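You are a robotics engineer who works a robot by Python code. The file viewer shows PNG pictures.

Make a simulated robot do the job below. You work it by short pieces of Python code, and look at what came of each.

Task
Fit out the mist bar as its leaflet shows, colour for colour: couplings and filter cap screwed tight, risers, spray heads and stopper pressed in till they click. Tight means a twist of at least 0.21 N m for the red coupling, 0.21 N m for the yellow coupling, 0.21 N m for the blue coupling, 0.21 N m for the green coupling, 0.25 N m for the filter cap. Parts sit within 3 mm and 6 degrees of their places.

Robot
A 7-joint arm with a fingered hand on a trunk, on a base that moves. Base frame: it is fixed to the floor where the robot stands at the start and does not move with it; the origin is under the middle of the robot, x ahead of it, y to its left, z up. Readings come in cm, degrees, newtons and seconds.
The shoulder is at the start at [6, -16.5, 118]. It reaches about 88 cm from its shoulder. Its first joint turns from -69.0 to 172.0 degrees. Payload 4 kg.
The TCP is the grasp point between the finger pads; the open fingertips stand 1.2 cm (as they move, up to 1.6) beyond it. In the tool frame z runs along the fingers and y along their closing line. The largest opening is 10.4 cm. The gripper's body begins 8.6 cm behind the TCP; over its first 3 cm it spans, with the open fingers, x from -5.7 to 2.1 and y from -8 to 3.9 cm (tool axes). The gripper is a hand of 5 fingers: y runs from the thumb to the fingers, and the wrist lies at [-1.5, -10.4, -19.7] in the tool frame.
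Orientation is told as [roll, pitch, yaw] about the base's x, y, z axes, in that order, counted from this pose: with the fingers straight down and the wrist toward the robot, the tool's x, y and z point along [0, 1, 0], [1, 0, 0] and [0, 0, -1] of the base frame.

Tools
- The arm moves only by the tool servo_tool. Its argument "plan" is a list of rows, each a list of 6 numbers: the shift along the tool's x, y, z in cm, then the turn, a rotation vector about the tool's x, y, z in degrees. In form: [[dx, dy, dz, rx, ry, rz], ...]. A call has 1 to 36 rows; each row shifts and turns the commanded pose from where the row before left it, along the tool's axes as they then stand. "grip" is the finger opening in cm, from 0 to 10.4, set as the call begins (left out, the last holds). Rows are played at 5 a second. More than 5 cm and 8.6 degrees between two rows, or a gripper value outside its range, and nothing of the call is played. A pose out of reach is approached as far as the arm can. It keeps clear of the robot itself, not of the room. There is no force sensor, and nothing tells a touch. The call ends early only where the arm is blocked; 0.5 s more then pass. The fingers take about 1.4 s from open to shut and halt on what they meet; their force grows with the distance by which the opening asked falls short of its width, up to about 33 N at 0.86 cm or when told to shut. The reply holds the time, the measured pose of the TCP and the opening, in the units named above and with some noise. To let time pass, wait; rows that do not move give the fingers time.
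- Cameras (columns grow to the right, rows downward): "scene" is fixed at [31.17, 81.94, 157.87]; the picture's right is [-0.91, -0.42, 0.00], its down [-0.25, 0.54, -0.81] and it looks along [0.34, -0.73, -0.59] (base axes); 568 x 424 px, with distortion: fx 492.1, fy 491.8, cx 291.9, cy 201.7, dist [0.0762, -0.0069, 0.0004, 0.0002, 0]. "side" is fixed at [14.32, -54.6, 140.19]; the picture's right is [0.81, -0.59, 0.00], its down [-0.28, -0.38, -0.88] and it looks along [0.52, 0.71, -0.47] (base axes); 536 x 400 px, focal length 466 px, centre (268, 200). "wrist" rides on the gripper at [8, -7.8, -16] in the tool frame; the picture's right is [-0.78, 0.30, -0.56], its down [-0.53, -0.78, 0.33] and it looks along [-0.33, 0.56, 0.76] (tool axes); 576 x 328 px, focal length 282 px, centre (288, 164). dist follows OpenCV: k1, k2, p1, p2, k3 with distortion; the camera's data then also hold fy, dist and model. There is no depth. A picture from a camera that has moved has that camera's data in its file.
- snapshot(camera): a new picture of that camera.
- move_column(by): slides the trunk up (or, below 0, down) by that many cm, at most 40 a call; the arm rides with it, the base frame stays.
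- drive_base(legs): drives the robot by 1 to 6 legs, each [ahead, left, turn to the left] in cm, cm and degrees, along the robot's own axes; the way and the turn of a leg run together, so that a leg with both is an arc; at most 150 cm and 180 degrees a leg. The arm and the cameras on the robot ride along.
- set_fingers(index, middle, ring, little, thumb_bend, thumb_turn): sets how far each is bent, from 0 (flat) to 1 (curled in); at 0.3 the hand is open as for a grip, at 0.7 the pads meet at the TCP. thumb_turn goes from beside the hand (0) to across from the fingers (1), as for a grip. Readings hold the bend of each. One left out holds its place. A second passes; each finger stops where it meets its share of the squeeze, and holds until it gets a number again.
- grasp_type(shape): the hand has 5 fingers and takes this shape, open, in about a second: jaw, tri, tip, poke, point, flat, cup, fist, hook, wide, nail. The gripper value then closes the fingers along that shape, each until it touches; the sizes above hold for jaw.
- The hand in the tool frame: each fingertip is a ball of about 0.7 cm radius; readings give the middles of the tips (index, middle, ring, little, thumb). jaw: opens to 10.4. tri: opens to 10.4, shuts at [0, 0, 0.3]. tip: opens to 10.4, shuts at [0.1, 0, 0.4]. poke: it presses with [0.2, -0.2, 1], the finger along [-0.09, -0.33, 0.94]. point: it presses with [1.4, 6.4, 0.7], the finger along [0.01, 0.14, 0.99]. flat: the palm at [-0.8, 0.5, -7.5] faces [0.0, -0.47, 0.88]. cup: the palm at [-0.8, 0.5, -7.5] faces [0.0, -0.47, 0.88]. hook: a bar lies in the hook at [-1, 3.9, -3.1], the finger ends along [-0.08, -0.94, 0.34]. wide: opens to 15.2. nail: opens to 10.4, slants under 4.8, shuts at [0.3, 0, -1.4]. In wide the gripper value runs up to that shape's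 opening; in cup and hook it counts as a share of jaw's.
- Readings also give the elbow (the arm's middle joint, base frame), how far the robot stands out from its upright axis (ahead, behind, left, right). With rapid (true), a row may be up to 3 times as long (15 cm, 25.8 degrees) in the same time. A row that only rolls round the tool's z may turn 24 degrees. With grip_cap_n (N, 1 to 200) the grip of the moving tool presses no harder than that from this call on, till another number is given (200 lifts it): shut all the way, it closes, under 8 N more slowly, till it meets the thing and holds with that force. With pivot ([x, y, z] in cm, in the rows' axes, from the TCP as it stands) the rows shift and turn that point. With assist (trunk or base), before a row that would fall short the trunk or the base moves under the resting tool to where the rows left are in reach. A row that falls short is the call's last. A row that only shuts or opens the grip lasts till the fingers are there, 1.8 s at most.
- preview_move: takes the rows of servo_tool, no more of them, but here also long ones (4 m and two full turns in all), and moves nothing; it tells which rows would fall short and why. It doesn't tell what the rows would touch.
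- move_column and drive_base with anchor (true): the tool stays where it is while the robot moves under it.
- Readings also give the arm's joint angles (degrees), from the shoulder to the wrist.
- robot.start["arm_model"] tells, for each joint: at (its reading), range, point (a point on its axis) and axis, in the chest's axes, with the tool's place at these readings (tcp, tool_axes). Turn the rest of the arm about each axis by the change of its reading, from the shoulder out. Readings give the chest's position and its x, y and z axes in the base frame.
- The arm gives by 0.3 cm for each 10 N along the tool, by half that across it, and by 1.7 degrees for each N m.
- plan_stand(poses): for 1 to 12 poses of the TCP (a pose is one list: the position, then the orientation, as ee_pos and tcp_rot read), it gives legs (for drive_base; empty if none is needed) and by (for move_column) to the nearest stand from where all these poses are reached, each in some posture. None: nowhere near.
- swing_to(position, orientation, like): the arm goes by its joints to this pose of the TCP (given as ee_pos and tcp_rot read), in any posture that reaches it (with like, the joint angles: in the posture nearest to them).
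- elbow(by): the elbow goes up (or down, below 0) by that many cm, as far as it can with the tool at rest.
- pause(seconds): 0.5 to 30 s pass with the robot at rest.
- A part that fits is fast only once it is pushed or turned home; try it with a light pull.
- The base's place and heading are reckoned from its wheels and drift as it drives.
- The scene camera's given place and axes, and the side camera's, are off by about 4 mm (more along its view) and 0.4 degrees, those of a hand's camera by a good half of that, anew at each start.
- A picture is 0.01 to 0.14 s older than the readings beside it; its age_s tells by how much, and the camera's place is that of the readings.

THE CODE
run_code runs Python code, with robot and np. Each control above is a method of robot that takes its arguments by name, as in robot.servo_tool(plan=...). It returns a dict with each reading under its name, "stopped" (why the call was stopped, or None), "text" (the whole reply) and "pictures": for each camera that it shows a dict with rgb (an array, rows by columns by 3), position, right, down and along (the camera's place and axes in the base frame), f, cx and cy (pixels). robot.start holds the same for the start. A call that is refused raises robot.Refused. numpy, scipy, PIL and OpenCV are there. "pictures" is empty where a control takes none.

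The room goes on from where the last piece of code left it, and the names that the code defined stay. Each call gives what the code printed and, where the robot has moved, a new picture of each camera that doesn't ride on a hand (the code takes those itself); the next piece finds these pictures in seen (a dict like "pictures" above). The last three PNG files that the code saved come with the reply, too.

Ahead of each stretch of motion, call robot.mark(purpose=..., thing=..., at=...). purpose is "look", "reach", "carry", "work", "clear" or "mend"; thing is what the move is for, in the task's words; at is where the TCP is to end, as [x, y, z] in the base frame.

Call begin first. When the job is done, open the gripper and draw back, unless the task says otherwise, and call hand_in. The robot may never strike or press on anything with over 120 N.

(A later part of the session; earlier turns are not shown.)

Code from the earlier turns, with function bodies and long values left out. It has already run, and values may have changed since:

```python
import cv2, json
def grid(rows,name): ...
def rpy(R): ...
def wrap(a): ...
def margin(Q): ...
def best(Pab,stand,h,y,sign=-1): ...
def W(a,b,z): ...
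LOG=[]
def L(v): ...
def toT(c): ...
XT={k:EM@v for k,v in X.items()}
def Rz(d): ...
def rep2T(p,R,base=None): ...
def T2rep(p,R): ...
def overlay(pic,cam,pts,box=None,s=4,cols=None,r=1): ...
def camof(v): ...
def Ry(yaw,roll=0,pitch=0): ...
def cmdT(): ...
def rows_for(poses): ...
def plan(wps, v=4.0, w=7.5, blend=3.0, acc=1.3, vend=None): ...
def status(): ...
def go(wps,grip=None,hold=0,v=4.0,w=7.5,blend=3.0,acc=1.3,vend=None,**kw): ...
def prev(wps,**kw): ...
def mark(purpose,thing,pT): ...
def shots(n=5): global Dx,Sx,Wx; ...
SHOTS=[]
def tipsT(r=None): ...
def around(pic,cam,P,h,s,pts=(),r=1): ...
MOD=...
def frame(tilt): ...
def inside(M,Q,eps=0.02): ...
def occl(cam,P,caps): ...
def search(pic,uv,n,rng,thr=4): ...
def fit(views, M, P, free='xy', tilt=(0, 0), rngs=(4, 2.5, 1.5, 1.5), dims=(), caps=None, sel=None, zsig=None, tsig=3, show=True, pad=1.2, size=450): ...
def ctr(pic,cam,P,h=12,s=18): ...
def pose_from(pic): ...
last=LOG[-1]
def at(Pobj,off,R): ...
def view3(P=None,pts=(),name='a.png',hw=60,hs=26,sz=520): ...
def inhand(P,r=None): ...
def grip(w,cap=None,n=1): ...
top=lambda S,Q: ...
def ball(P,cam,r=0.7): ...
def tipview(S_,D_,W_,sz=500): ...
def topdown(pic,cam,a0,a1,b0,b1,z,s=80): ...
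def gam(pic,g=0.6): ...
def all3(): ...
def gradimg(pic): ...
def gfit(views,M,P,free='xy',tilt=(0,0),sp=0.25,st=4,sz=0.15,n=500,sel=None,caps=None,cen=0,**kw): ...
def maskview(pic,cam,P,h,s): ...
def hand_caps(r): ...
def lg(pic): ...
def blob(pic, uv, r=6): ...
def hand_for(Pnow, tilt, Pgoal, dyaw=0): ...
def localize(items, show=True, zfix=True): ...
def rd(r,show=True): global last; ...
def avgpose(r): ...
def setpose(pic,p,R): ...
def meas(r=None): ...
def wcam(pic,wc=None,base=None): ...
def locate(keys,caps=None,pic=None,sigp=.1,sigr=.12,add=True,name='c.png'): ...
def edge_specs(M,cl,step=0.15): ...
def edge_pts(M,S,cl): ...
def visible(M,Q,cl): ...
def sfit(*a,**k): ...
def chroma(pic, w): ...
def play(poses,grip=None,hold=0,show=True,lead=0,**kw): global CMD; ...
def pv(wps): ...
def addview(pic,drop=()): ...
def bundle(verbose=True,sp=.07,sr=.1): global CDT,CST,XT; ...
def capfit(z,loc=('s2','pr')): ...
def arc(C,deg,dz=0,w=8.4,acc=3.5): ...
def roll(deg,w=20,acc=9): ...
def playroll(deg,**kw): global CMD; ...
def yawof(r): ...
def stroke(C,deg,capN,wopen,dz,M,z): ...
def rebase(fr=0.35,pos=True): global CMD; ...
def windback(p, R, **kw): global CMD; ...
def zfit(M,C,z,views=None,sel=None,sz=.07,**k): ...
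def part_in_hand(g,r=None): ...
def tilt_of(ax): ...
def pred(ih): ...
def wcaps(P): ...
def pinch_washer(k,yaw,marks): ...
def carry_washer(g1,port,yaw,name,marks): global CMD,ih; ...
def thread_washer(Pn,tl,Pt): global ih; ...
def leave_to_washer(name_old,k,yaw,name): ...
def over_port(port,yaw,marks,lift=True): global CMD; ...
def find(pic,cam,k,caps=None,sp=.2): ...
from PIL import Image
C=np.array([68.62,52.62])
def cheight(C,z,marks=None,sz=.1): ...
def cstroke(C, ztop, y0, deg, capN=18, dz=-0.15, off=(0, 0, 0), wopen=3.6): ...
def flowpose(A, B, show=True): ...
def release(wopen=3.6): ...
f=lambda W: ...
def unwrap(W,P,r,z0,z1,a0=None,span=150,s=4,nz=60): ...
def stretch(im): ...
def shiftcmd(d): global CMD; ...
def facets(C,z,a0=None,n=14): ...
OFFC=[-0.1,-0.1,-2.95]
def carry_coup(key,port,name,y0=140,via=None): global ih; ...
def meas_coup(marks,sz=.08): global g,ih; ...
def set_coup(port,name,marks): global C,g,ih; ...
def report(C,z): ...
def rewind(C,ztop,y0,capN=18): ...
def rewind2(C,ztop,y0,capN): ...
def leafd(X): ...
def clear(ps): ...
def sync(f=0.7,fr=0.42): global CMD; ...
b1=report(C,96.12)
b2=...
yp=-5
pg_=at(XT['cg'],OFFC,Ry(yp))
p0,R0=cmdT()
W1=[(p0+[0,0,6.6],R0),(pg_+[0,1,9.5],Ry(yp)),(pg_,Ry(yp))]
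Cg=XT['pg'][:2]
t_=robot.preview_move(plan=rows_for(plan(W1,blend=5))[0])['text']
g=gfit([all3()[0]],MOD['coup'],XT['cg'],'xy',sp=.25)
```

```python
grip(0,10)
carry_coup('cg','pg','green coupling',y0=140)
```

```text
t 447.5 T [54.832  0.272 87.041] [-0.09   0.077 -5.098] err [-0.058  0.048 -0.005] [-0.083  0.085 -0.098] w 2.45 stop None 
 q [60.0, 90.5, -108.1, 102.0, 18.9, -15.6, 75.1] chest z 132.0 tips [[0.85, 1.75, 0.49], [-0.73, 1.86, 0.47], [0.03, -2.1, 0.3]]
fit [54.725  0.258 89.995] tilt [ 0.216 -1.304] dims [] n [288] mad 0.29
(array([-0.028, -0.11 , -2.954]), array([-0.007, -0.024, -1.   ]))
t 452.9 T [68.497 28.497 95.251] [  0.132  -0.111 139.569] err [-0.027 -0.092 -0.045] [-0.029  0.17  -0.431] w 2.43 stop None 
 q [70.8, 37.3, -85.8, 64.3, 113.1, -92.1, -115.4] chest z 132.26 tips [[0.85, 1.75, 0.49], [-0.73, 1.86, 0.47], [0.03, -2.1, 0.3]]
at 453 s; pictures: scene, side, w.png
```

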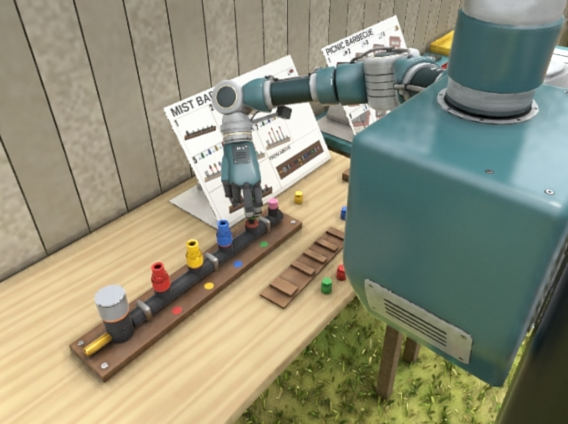

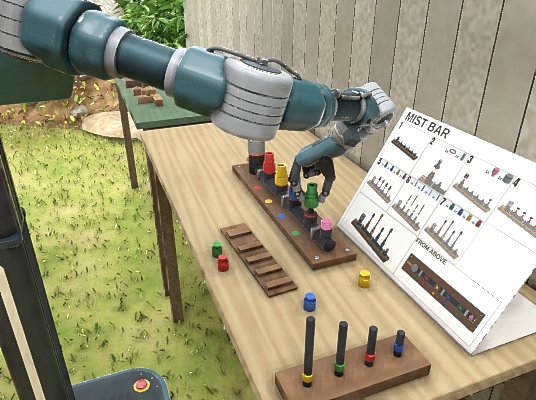

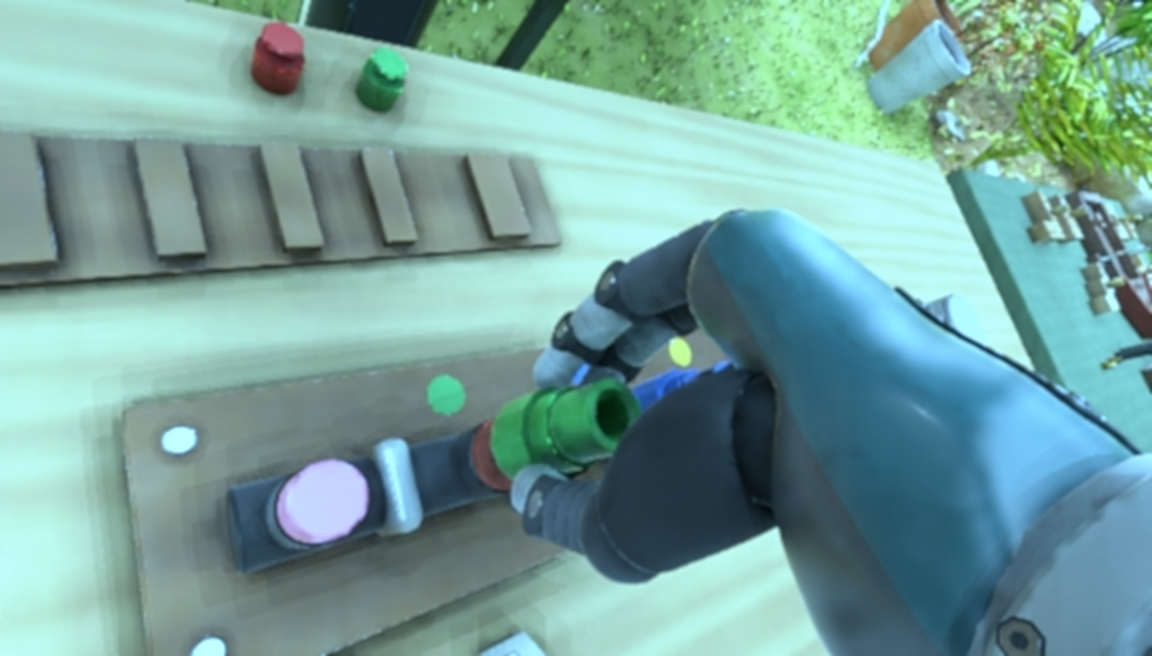

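```python
meas_coup(['dg','s3','hr','hg','dy'])
gw=gfit(all3()[:1],MOD['washer'],[68.65,28.63,91.43],'xy',sp=.1,caps=hand_caps(last)+[(g['P'],g['P']-[0,0,4.2],1.6)])
gs=gfit(all3()[:1],[(1.07,0,0,-1.52)],[68.66,21.66,93.2],'xy',sp=.1)
```

```text
located [68.485 28.603 95.181] [  0.12   -0.131 139.789] shift [-0.012  0.106 -0.07   0.022  0.008  0.22 ] res {'dg': 0.55, 's3': 0.69, 'hr': 0.0, 'hg': 0.03, 'dy': 0.08}
  minus cmd [-0.038  0.014 -0.115] [-0.007  0.178 -0.211]
fit [68.589 28.63  98.089] tilt [-2.003  0.603] dims [] n [270, 152] mad 0.29
fit [68.603 28.652 98.089] tilt [-2.35   0.978] dims [] n [270] mad 0.30
bottom [68.539 28.464 93.342] [68.522 28.458 93.344]
(array([-0.081, -0.055, -2.908]), array([-0.031,  0.017, -0.999]))
fit [68.537 28.622 91.43 ] tilt [0. 0.] dims [] n [85] mad 0.34
fit [68.656 21.619 93.2  ] tilt [0. 0.] dims [] n [114] mad 0.33
at 453 s; pictures: a.png
```

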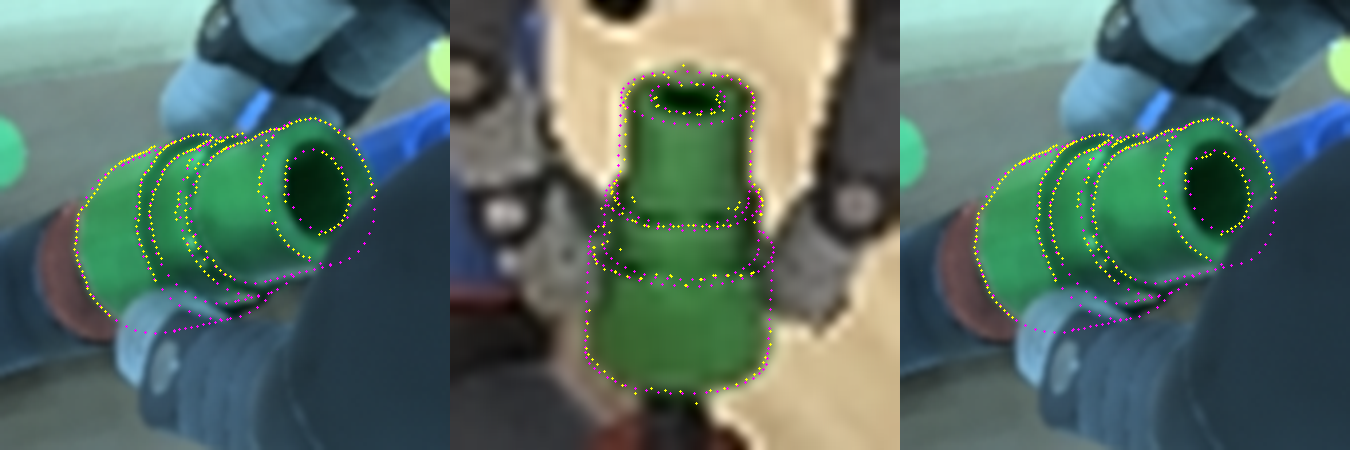

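```python
bt=g['P']+frame(g['tilt'])@[0,0,-4.75]; g['tilt']=g['tilt']+[0.6,0]; g['P']=bt+frame(g['tilt'])@[0,0,4.75]
XT['pg'][:2]=[68.64,28.63]
set_coup('pg','green coupling',['dg','s3','hr','hg','dy'])
pv([(p_,R_) for p_,R_ in arc(C,-202,0,w=30,acc=30)])
```

```text
t 454.2 T [68.633 28.619 93.692] [ -1.564  -0.04  139.803] err [ 0.066 -0.105  0.181] [-0.178 -0.436 -0.13 ] w 2.38 stop None 
 q [69.0, 37.0, -85.2, 63.3, 112.5, -90.4, -117.9] chest z 132.09 tips [[0.91, 1.68, 0.45], [-0.84, 1.7, 0.41], [-0.04, -2.23, 0.29]]
located [68.614 28.734 93.754] [ -1.528  -0.07  140.027] shift [-0.019  0.115  0.061 -0.009  0.046  0.224] res {'dg': 0.9, 's3': 1.28, 'hr': 0.3, 'hg': 0.69, 'dy': 0.41}
  minus cmd [0.047 0.01  0.242] [-0.186 -0.39   0.094]
fit [68.651 28.684 96.653] tilt [-0.353 -0.153] dims [] n [288, 156] mad 0.30
bottom [68.663 28.655 91.903]
(array([-0.063, -0.057, -2.899]), array([-0.03 ,  0.007, -1.   ]))
8 every row is in reach
at 454 s; pictures: scene, side, a.png
```

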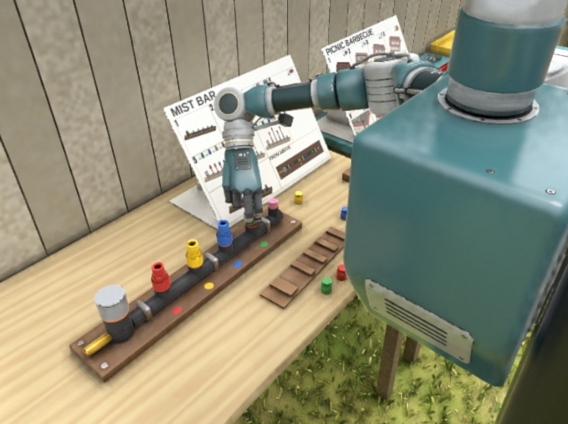

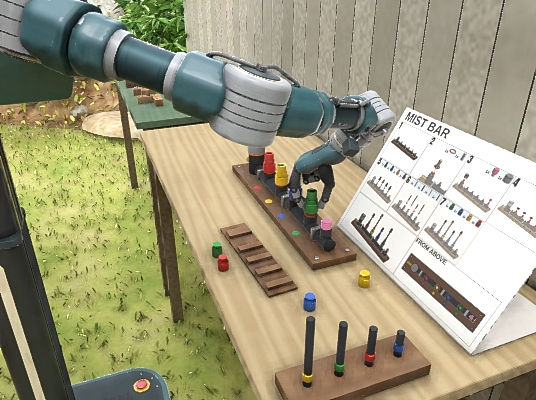

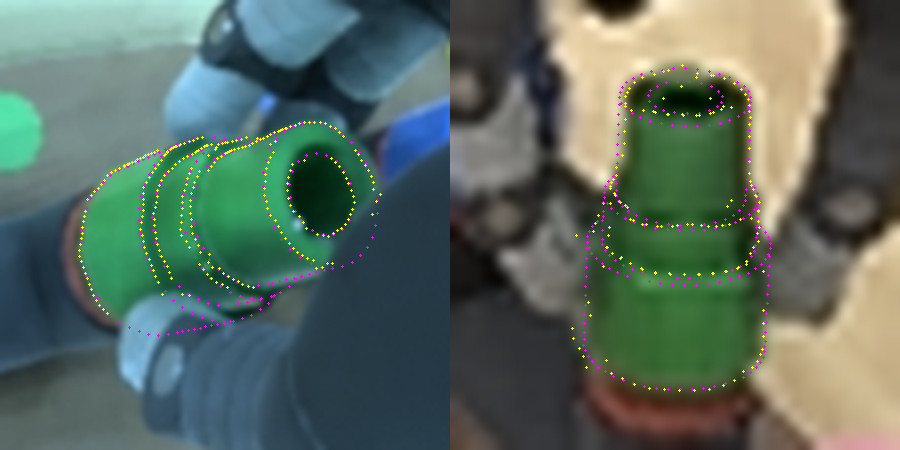

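```python
mark('work','green coupling',cmdT()[0])
play(arc(C,-202,0.0),grip=0,grip_cap_n=16)
b1=report(C,96.53)
pv([(at([*C,96.4],OFFC,Ry(y)),Ry(y)) for y in (60,183,60,-62)])
rewind(C,96.52,182); play(arc(C,-244,-0.14))
b2=report(C,96.39)
rewind(C,96.38,182); play(arc(C,-244,-0.14))
b3=report(C,96.25)
grid([b1['ims'],b2['ims'],b3['ims']],'a.png')
```

```text
t 459.7 T [68.861 28.572 93.63 ] [ -1.066  -0.574 -62.051] err [0.189 0.057 0.118] [ 0.09  -0.352  0.019] w 2.12 stop None 
 q [52.1, 36.5, -72.4, 100.6, 26.7, -108.6, 115.9] chest z 132.08 tips [[0.91, 1.68, 0.45], [-0.93, 1.75, 0.42], [-0.09, -2.04, 0.3]]
top: all views [68.788 28.575 96.521]  fixed cams z 96.55
   thumb x -0.09  yaw lag 0.02
20 every row is in reach

t 461.2 T [68.954 28.574 93.515] [ -1.089  -0.551 -62.035] err [0.281 0.059 0.004] [ 0.099 -0.321  0.035] w 3.61 stop None 
 q [52.0, 36.4, -72.4, 100.5, 26.7, -108.6, 115.9] chest z 132.04 tips [[0.88, 2.5, 0.34], [-0.91, 2.57, 0.36], [0.01, -2.65, 0.36]]
t 464.6 T [68.494 28.418 93.585] [  -0.201    0.025 -178.113] err [-0.07  -0.089  0.065] [ 0.202 -0.018 -0.112] w 3.6 stop None 
 q [75.4, 27.3, -97.7, 58.7, 104.5, -103.1, -150.1] chest z 132.24 tips [[0.88, 2.5, 0.34], [-0.91, 2.57, 0.36], [0.01, -2.65, 0.36]]
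t 465.9 T [68.617 28.473 93.501] [   0.057    0.013 -178.265] err [ 0.053 -0.035 -0.019] [-0.057 -0.015 -0.265] w 2.4 stop None 
 q [75.6, 27.3, -98.0, 58.8, 104.6, -103.0, -149.8] chest z 132.11 tips [[0.91, 1.57, 0.48], [-0.92, 1.61, 0.39], [0.02, -2.26, 0.32]]
t 472.5 T [68.974 28.617 93.418] [  0.347  -0.256 -62.131] err [0.191 0.002 0.038] [-0.063 -0.426 -0.131] w 2.24 stop None 
 q [56.1, 38.1, -78.5, 101.6, 30.3, -105.7, 120.8] chest z 132.14 tips [[0.91, 1.57, 0.48], [-0.77, 1.83, 0.39], [0.09, -2.08, 0.3]]
top: all views [68.783 28.48  96.271]  fixed cams z 96.38
   thumb x 0.09  yaw lag -0.13
t 474.0 T [68.673 28.603 93.535] [ -0.105  -0.244 -62.004] err [-0.11  -0.012  0.155] [-0.265 -0.022 -0.004] w 3.56 stop None 
 q [56.3, 38.0, -78.5, 101.5, 30.7, -105.9, 120.4] chest z 131.93 tips [[0.92, 2.52, 0.41], [-0.83, 2.57, 0.37], [0.05, -2.55, 0.27]]
t 477.4 T [68.547 28.551 93.403] [  -0.297   -0.164 -178.584] err [-0.017  0.044  0.023] [ 0.292  0.172 -0.584] w 3.56 stop None 
 q [76.2, 27.0, -99.3, 58.4, 106.1, -102.5, -150.1] chest z 132.05 tips [[0.78, 2.47, 0.43], [-0.83, 2.57, 0.37], [0.05, -2.55, 0.27]]
t 479.3 T [68.565 28.474 93.392] [  -0.128    0.234 -178.608] err [ 0.001 -0.033  0.012] [ 0.135 -0.23  -0.607] w 2.24 stop None 
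 q [76.3, 27.3, -99.3, 59.1, 105.9, -102.1, -149.6] chest z 132.04 tips [[0.89, 1.63, 0.39], [-0.96, 1.87, 0.42], [0.0, -2.07, 0.36]]
t 485.9 T [68.752 28.709 93.426] [  0.1     0.128 -62.336] err [-0.032  0.093  0.186] [ 0.16  -0.029 -0.336] w 2.12 stop None 
 q [58.5, 38.4, -81.3, 101.7, 32.8, -104.9, 122.5] chest z 131.96 tips [[0.78, 1.65, 0.36], [-0.94, 1.88, 0.42], [0.14, -2.02, 0.34]]
top: all views [68.671 28.561 96.261]  fixed cams z 96.26
   thumb x 0.14  yaw lag -0.34
at 486 s; pictures: scene, side, a.png
```

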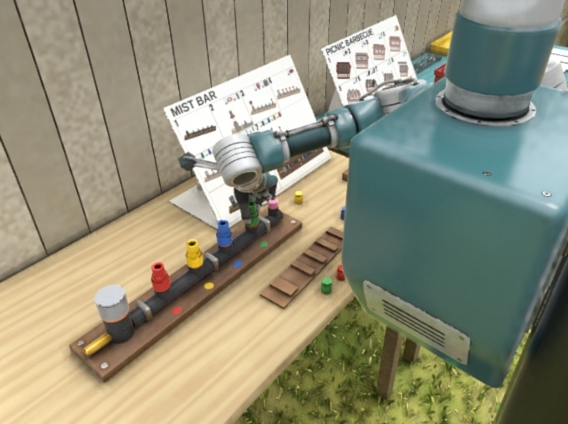

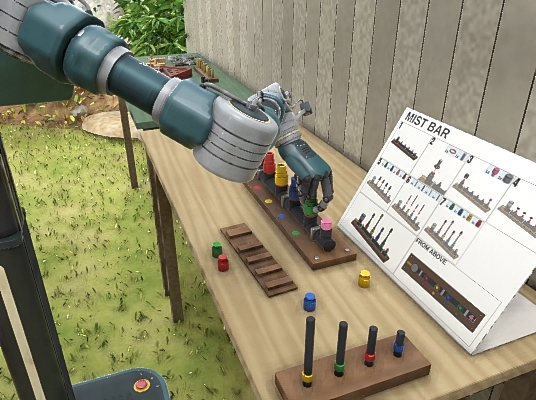

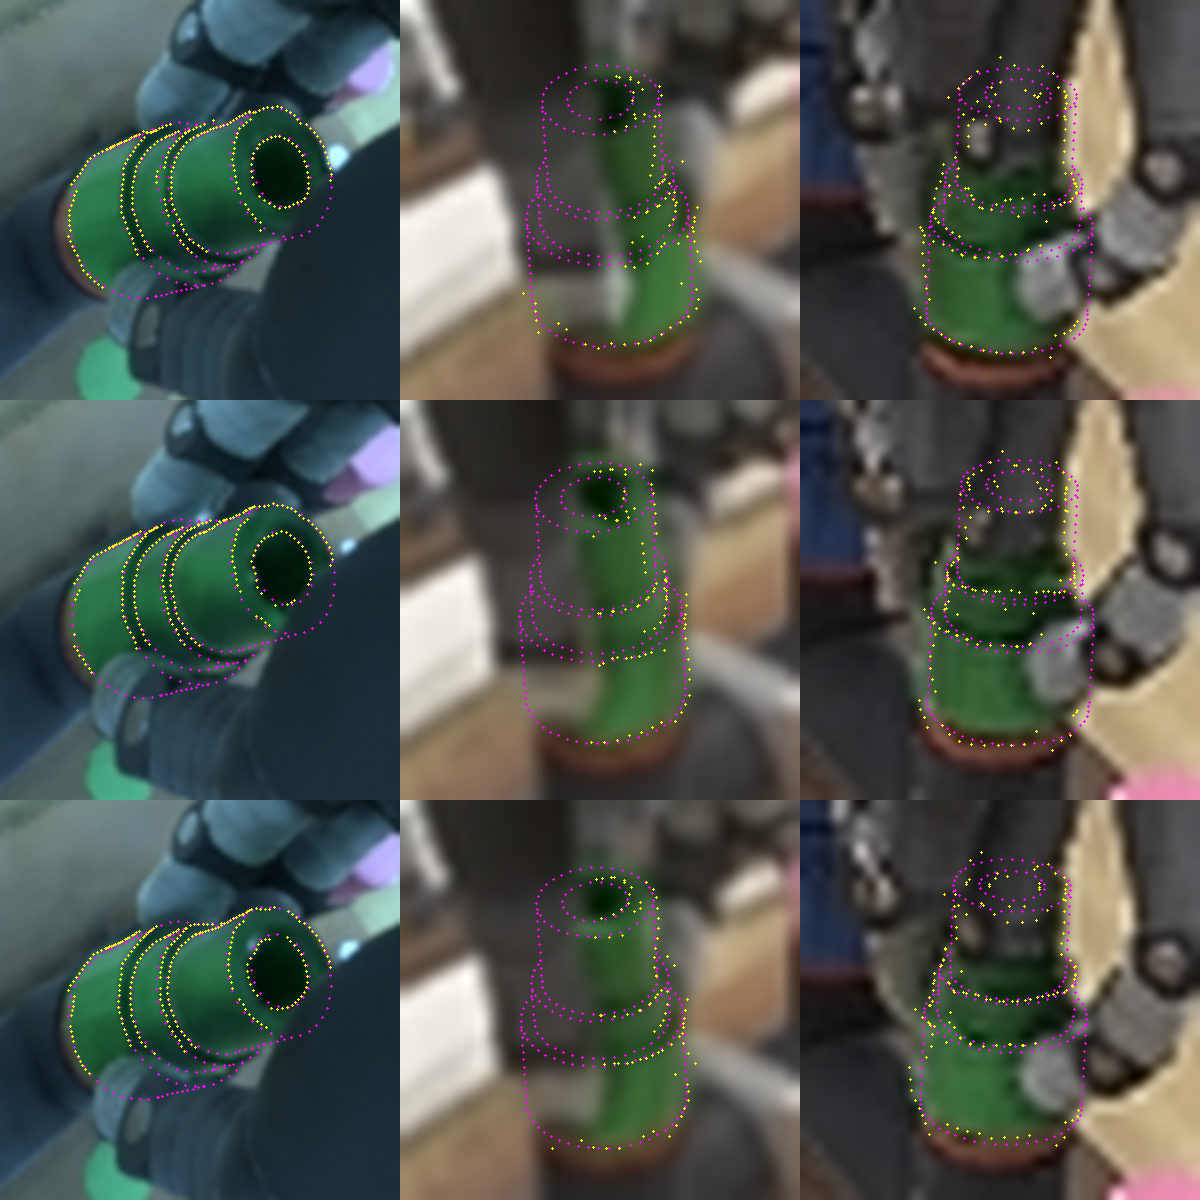

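```python
rewind(C,96.24,183); play(arc(C,-246,-0.14))
b1=report(C,96.11)
if last['fingertips'][4][0]>-0.35:
    rewind(C,96.09,183,22); a0=last; play(arc(C,-244,-0.1))
    b2=report(C,96.02)
grid([b1['ims'],b2['ims']],'a.png')
```

```text
t 487.6 T [68.638 28.709 93.485] [ -0.003   0.172 -62.279] err [-0.145  0.094  0.245] [ 0.151  0.083 -0.279] w 3.65 stop None 
 q [58.6, 38.3, -81.2, 101.6, 33.0, -105.0, 122.3] chest z 131.94 tips [[0.89, 2.55, 0.42], [-0.92, 2.49, 0.41], [0.03, -2.54, 0.28]]
t 491.1 T [68.552 28.544 93.304] [  -0.199   -0.145 -177.06 ] err [-0.015  0.038  0.064] [ 0.191  0.155 -0.061] w 3.66 stop None 
 q [77.9, 26.3, -103.6, 58.1, 108.5, -100.8, -151.8] chest z 132.19 tips [[0.89, 2.55, 0.42], [-0.92, 2.49, 0.41], [0.03, -2.54, 0.28]]
t 492.2 T [68.646 28.59  93.279] [   0.005    0.12  -177.264] err [0.08  0.084 0.039] [ 0.001 -0.12  -0.264] w 2.5 stop None 
 q [78.0, 26.3, -103.7, 58.2, 108.3, -100.6, -151.6] chest z 132.19 tips [[0.91, 1.75, 0.42], [-0.87, 1.79, 0.38], [0.06, -2.07, 0.27]]
t 498.9 T [68.708 28.593 93.235] [  0.219  -0.102 -63.014] err [-0.075 -0.021  0.135] [ 0.009 -0.241 -0.014] w 2.07 stop None 
 q [63.0, 38.4, -87.4, 101.1, 36.4, -102.9, 126.3] chest z 131.88 tips [[0.91, 1.75, 0.42], [-0.87, 1.79, 0.38], [0.0, -2.03, 0.25]]
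top: all views [68.66  28.582 96.162]  fixed cams z 96.11
   thumb x 0.0  yaw lag -0.01
t 501.1 T [68.825 28.727 93.242] [  0.143  -0.008 -62.912] err [0.041 0.114 0.142] [ 0.058 -0.131  0.088] w 3.68 stop None 
 q [63.0, 38.3, -87.3, 100.8, 36.5, -102.7, 126.0] chest z 131.89 tips [[0.93, 2.48, 0.38], [-0.91, 2.44, 0.43], [0.0, -2.57, 0.34]]
t 504.7 T [68.624 28.517 93.173] [  -0.104   -0.063 -177.261] err [0.057 0.011 0.083] [ 0.1    0.068 -0.261] w 3.68 stop None 
 q [77.1, 26.6, -101.8, 58.3, 107.1, -101.5, -151.5] chest z 131.91 tips [[0.93, 2.48, 0.38], [-0.91, 2.44, 0.43], [0.0, -2.57, 0.34]]
t 505.8 T [68.683 28.547 93.136] [   0.      -0.015 -177.299] err [0.116 0.041 0.046] [-0.001  0.015 -0.299] w 2.53 stop None 
 q [77.2, 26.5, -101.8, 58.1, 107.0, -101.5, -151.4] chest z 131.91 tips [[0.92, 1.78, 0.37], [-0.86, 1.81, 0.34], [0.0, -2.02, 0.31]]
t 512.5 T [69.721 28.652 93.305] [  0.561  -0.548 -61.152] err [0.937 0.033 0.315] [-0.208 -0.757 -0.15 ] w 1.39 stop None 
 q [61.3, 38.7, -85.3, 101.4, 33.7, -102.5, 123.7] chest z 131.92 tips [[0.8, 0.82, 0.21], [-0.96, 1.5, 0.31], [1.19, 0.33, -0.41]]
top: all views [68.809 28.588 95.892]  fixed cams z 96.05
   thumb x 1.19  yaw lag -0.15
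at 512 s; pictures: scene, side, a.png
```

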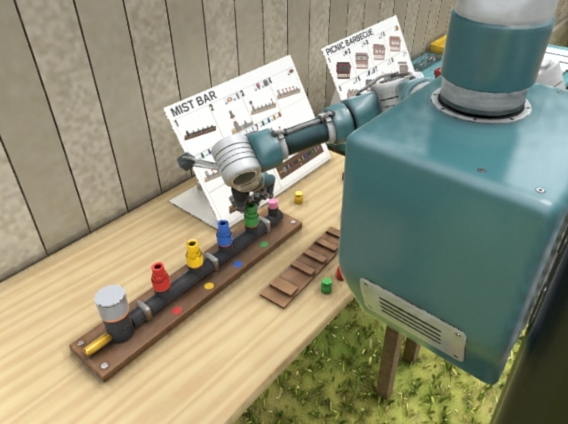

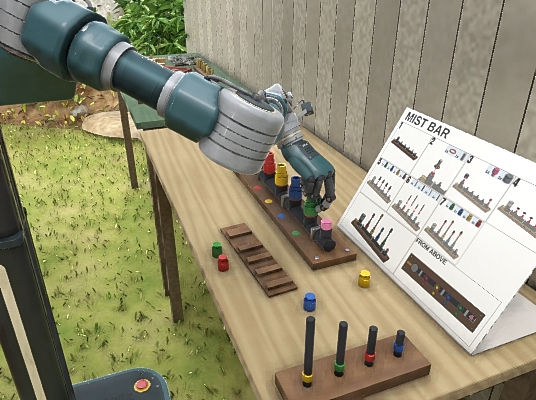

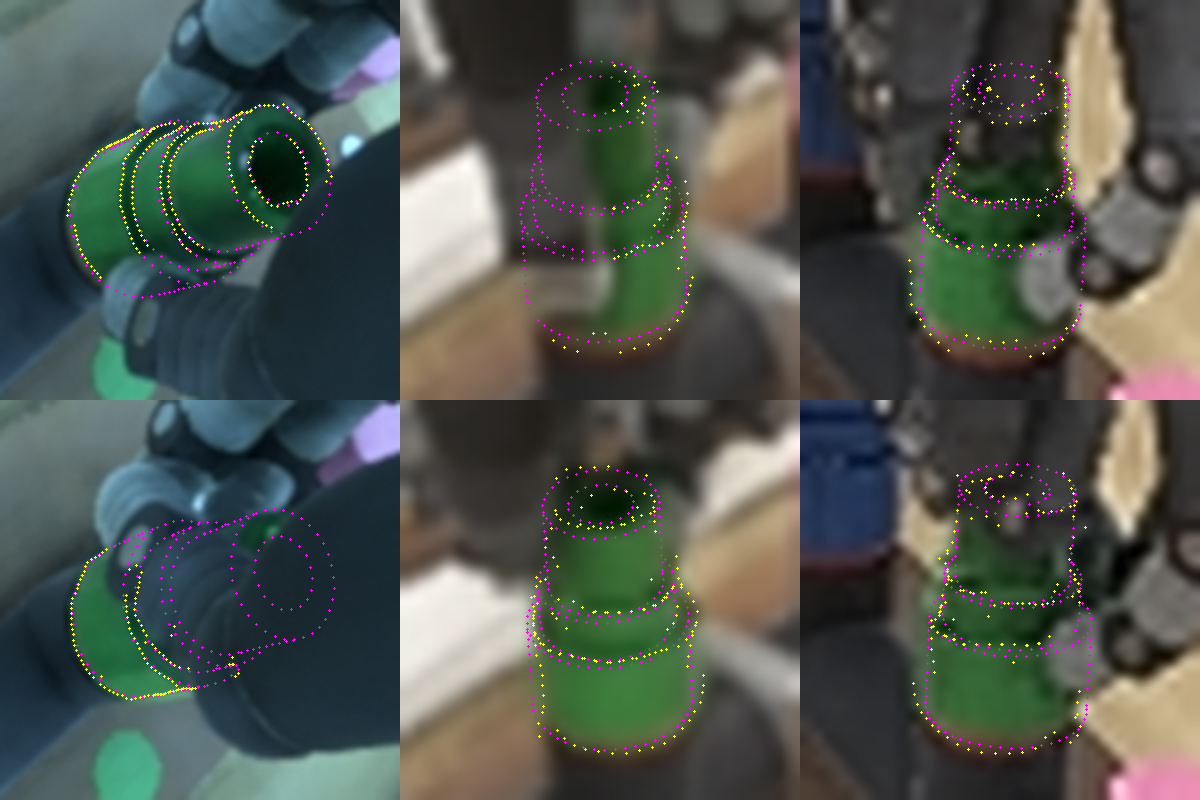

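```python
mark('mend','green coupling',cmdT()[0])
for r in LOG[-3:]: print(r['t'],r['chest position'],r.get('base'),[k for k in r.keys()] if r is last else '')
grip(4.2)
print(last['chest position'])
shots(6)
Image.fromarray(np.uint8(Wx['rgb'])).resize((1152,656),Image.LANCZOS).save('w.png')
g=gfit(all3(),MOD['coup'],[C[0],C[1],96.02],'xyzt',st=1,sp=.15,sz=.08,cen=-3.3,zsig=.15,size=400); print(inhand(g['P']))
grid([g['ims']],'a.png')
```

```text
504.7 [27.77, 39.57, 131.91] None 
505.8 [27.81, 39.55, 131.91] None 
512.5 [28.3, 39.48, 131.92] None ['stopped', 'text', 't', 'ee_pos', 'tcp_rot', 'width', 'shape', 'bend', 'fingertips', 'joint angles', 'elbow', "joints allow a turn about the tool's z of", 'trunk travel left (down, up)', 'robot x, y, heading', 'stands out', 'chest position', 'chest axes', 'cam', 'cmd']
t 514.0 T [68.756 28.618 93.205] [  0.02   -0.026 -61.165] err [-0.028 -0.     0.215] [-0.013 -0.03  -0.165] w 4.32 stop None 
 q [61.1, 38.7, -85.2, 101.3, 34.4, -102.7, 123.5] chest z 132.0 tips [[0.87, 2.87, 0.4], [-0.96, 2.81, 0.41], [0.0, -2.97, 0.25]]
[27.76, 39.48, 132.0]
fit [68.673 28.473 96.03 ] tilt [ 1.61  -1.096] dims [] n [411, 87, 151] mad 0.37
[-0.141  0.088 -2.825]
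at 514 s; pictures: scene, side, w.png, a.png
```

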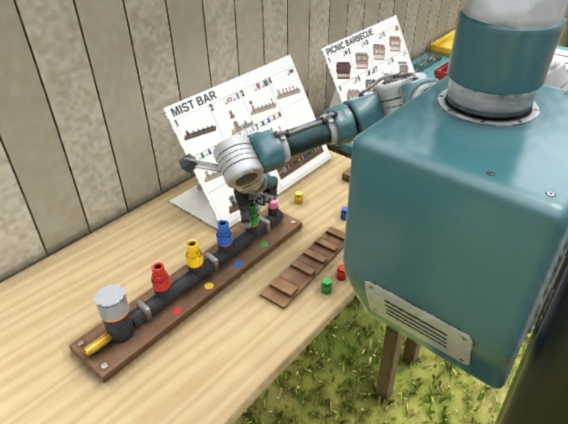

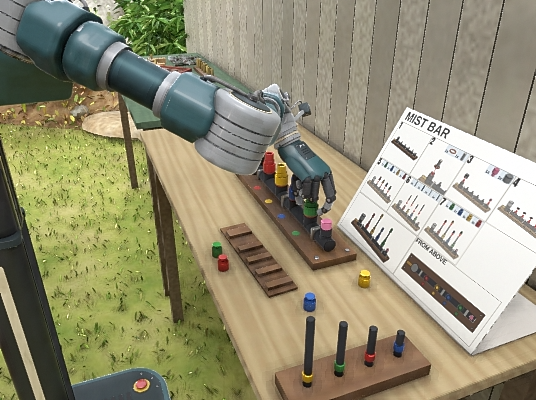

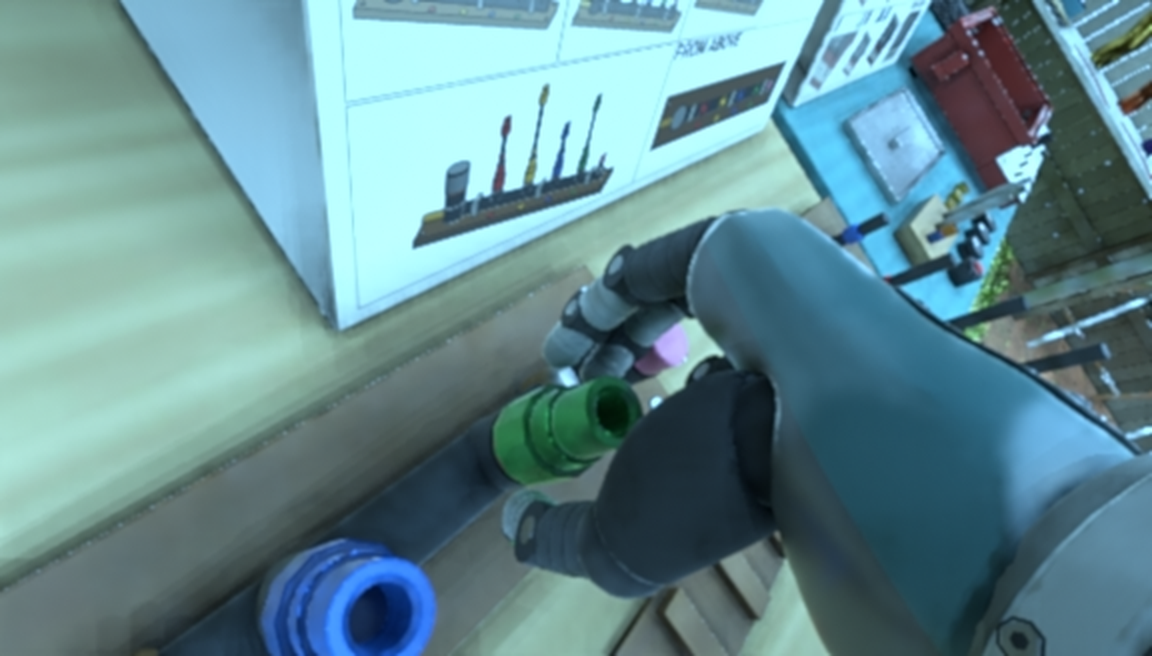

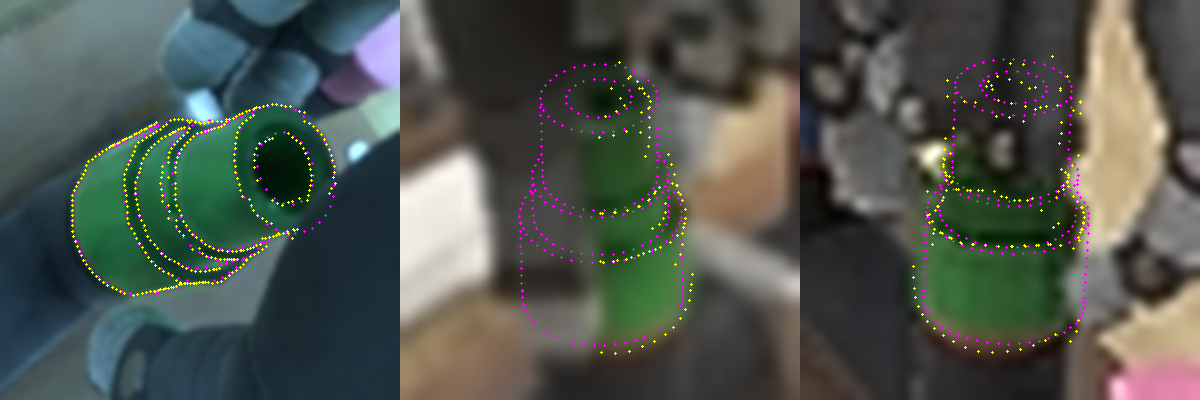

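```python
sync()
R=Ry(-15); pn=at([C[0],C[1],96.02],[-0.12,-0.08,-3.0],R); mark('work','green coupling',pn)
go([(pn,R)],w=8.2,acc=2.5,grip=3.7); grip(0,24); a0=last
f0,A=facets(C,96.02)
play(arc(C,-24,0,w=5,acc=2))
print('thumb',last['fingertips'][4][0],'lag',yawof(last)-yawof(a0)+24)
```

```text
t 515.8 T [68.802 28.826 93.049] [ -0.234   0.126 -15.29 ] err [0.053 0.101 0.029] [-0.193  0.183 -0.29 ] w 3.7 stop None 
 q [64.3, 51.9, -92.6, 110.9, 27.7, -70.8, 89.3] chest z 131.97 tips [[0.9, 2.52, 0.29], [-0.93, 2.44, 0.4], [0.01, -2.61, 0.32]]
t 516.9 T [68.797 28.814 93.06 ] [ -0.247   0.205 -15.353] err [0.048 0.089 0.04 ] [-0.184  0.263 -0.352] w 2.54 stop None 
 q [64.3, 52.0, -92.6, 110.9, 27.8, -70.8, 89.4] chest z 131.97 tips [[0.88, 1.77, 0.34], [-0.93, 1.8, 0.37], [0.09, -2.14, 0.29]]
edges [(np.float64(50.4), 0.21), (np.float64(68.1), 0.66), (np.float64(101.4), 0.37), (np.float64(118.5), 0.09), (np.float64(132.0), 0.32), (np.float64(150.8), 1.78), (np.float64(172.6), 1.27)] in hand [-0.193 -0.054 -2.959]
t 518.8 T [68.981 28.979 93.039] [ -0.137  -0.083 -38.545] err [0.203 0.307 0.019] [-0.159  0.021  0.455] w 2.02 stop None 
 q [62.6, 45.0, -89.4, 107.6, 29.4, -88.8, 107.6] chest z 132.09 tips [[0.83, 1.51, 0.27], [-0.71, 1.91, 0.45], [-0.34, -1.9, 0.16]]
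thumb -0.34 lag 0.8076299554920752
at 519 s; pictures: scene, side
```

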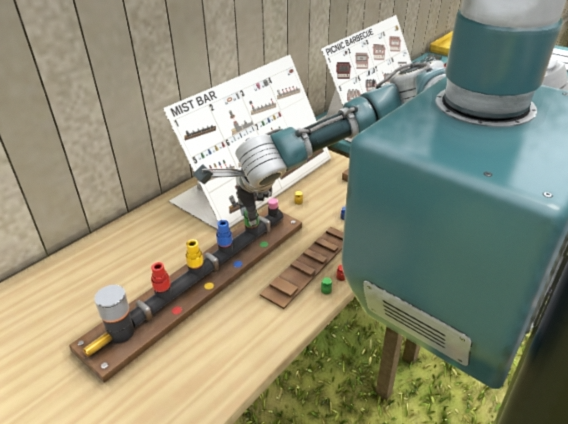

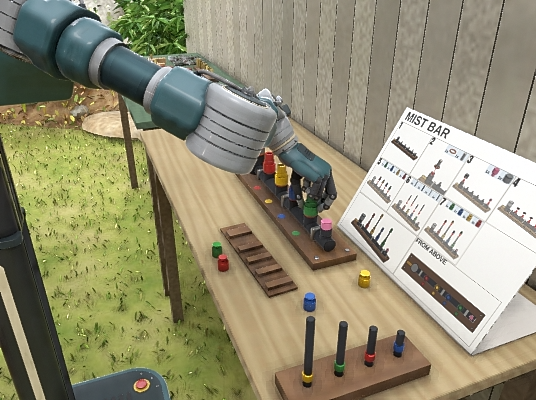

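```python
tq=release(3.8)
f1,A=facets(C,96.02,a0=A.mean())
Image.fromarray(np.vstack([f0,f1])).resize((1200,480)).save('b.png')
XT['Cg']=np.array([68.64,28.63,96.02])
```

```text
t 520.3 T [68.816 28.731 93.062] [ -0.287  -0.098 -39.14 ] err [0.038 0.058 0.042] [-0.285  0.105 -0.14 ] w 3.95 stop None 
 q [62.6, 44.9, -89.4, 107.4, 29.6, -89.2, 107.8] chest z 132.0 tips [[0.96, 2.57, 0.39], [-0.89, 2.63, 0.41], [0.07, -2.65, 0.31]]
flow: shift [-0.136 -0.293 -0.063] turn [-0.231  0.347 -0.774] n 349 mad 0.14
==> spring back readings 0.59 deg, pictures 0.77 deg -> 0.46 N m
edges [(np.float64(44.9), 0.37), (np.float64(72.1), 0.27), (np.float64(97.9), 0.13), (np.float64(118.7), 0.46), (np.float64(138.5), 0.33), (np.float64(165.3), 0.32), (np.float64(188.8), 0.99)] in hand [-0.192  0.063 -2.957]
at 520 s; pictures: scene, side, b.png
```

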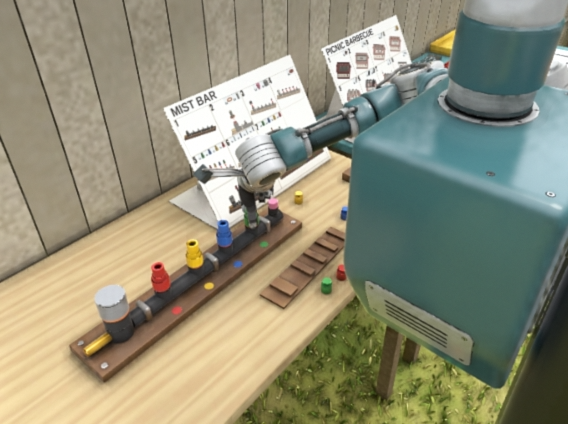

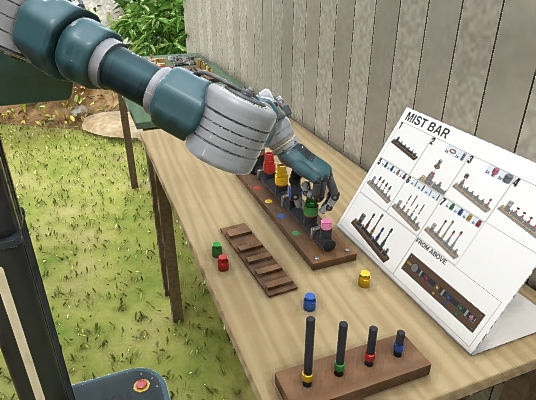

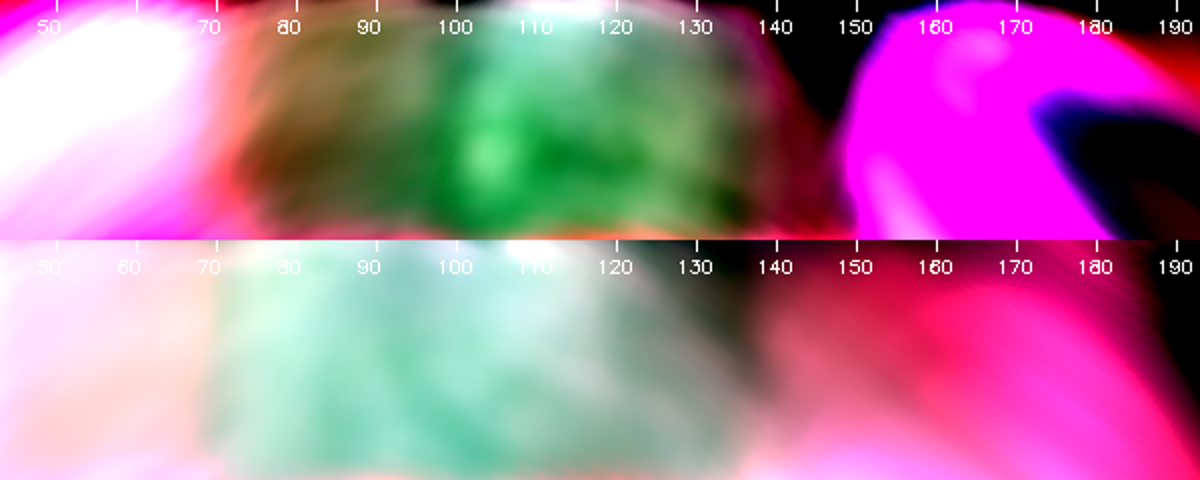

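```python
def leafrect(W,b0,b1,s0,s1,k=60):
    cam=wcam(W); o=np.array([76.45,0,85.5]); u=np.array([14.7,0,26.3]); u/=np.linalg.norm(u)
    B,S=np.meshgrid(np.arange(b0,b1,-1/k),np.arange(s1,s0,-1/k)); X=o+S[...,None]*u; X[...,1]=B
    uv=cam.proj(X.reshape(-1,3)).reshape(*B.shape,2).astype(np.float32)
    return cv2.remap(W['rgb'],uv[...,0],uv[...,1],cv2.INTER_CUBIC)
shots(10)
Image.fromarray(np.vstack([leafrect(SHOTS[-2][2],28,8,0,10),leafrect(Wx,28,8,0,10)])).save('a.png')
x0,y0_,x1,y1=265,305,440,400
Image.fromarray(cv2.resize(Dx['rgb'][y0_:y1,x0:x1],None,fx=8,fy=8,interpolation=cv2.INTER_CUBIC)).save('b.png')
Image.fromarray(np.uint8(Wx['rgb'])).resize((1152,656),Image.LANCZOS).save('w.png')
prevs=None
for r in LOG:
    if r.get('shape')!=prevs: print(r['t'],r.get('shape')); prevs=r.get('shape')
print([(r['t'],r['width'],r['fingertips']) for r in LOG if r.get('shape')=='tip'][:8])
```

```text
3.3 jaw
7.0 tri
153.1 tip
206.8 tri
[(153.1, 9.73, [[0.12, 5.7, 0.35], [-0.86, -0.43, -4.3], [-2.48, -0.77, -5.53], [-3.53, -0.88, -6.24], [0.11, -5.94, 0.17]]), (155.4, 3.1, [[0.0, 2.2, 0.41], [-0.93, -0.36, -4.69], [-2.48, -0.77, -5.53], [-3.63, -0.83, -6.15], [0.01, -2.22, 0.3]]), (155.9, 3.11, [[0.0, 2.2, 0.41], [-0.93, -0.36, -4.69], [-2.48, -0.77, -5.53], [-3.63, -0.83, -6.15], [0.01, -2.22, 0.3]]), (156.8, 2.39, [[0.01, 2.06, 0.43], [-0.95, -0.41, -4.91], [-2.5, -0.72, -5.73], [-3.63, -0.76, -6.3], [-0.01, -1.72, 0.33]]), (158.2, 2.38, [[0.01, 2.06, 0.43], [-0.89, -0.17, -5.93], [-2.55, -0.52, -6.56], [-3.75, -0.51, -7.01], [-0.01, -1.72, 0.33]]), (161.3, 2.38, [[0.01, 2.06, 0.43], [-0.89, -0.17, -5.93], [-2.55, -0.52, -6.56], [-3.75, -0.51, -7.01], [-0.01, -1.72, 0.33]]), (163.2, 2.16, [[-0.03, 1.87, 0.45], [-0.89, -0.17, -5.93], [-2.55, -0.52, -6.56], [-3.75, -0.51,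 -7.01], [0.1, -1.78, 0.45]]), (164.7, 3.33, [[0.02, 2.21, 0.44], [-0.93, -0.3, -5.17], [-2.52, -0.69, -5.88], [-3.57, -0.82, -6.39], [0.0, -2.42, 0.39]])]
at 520 s; pictures: a.png, b.png, w.png
```

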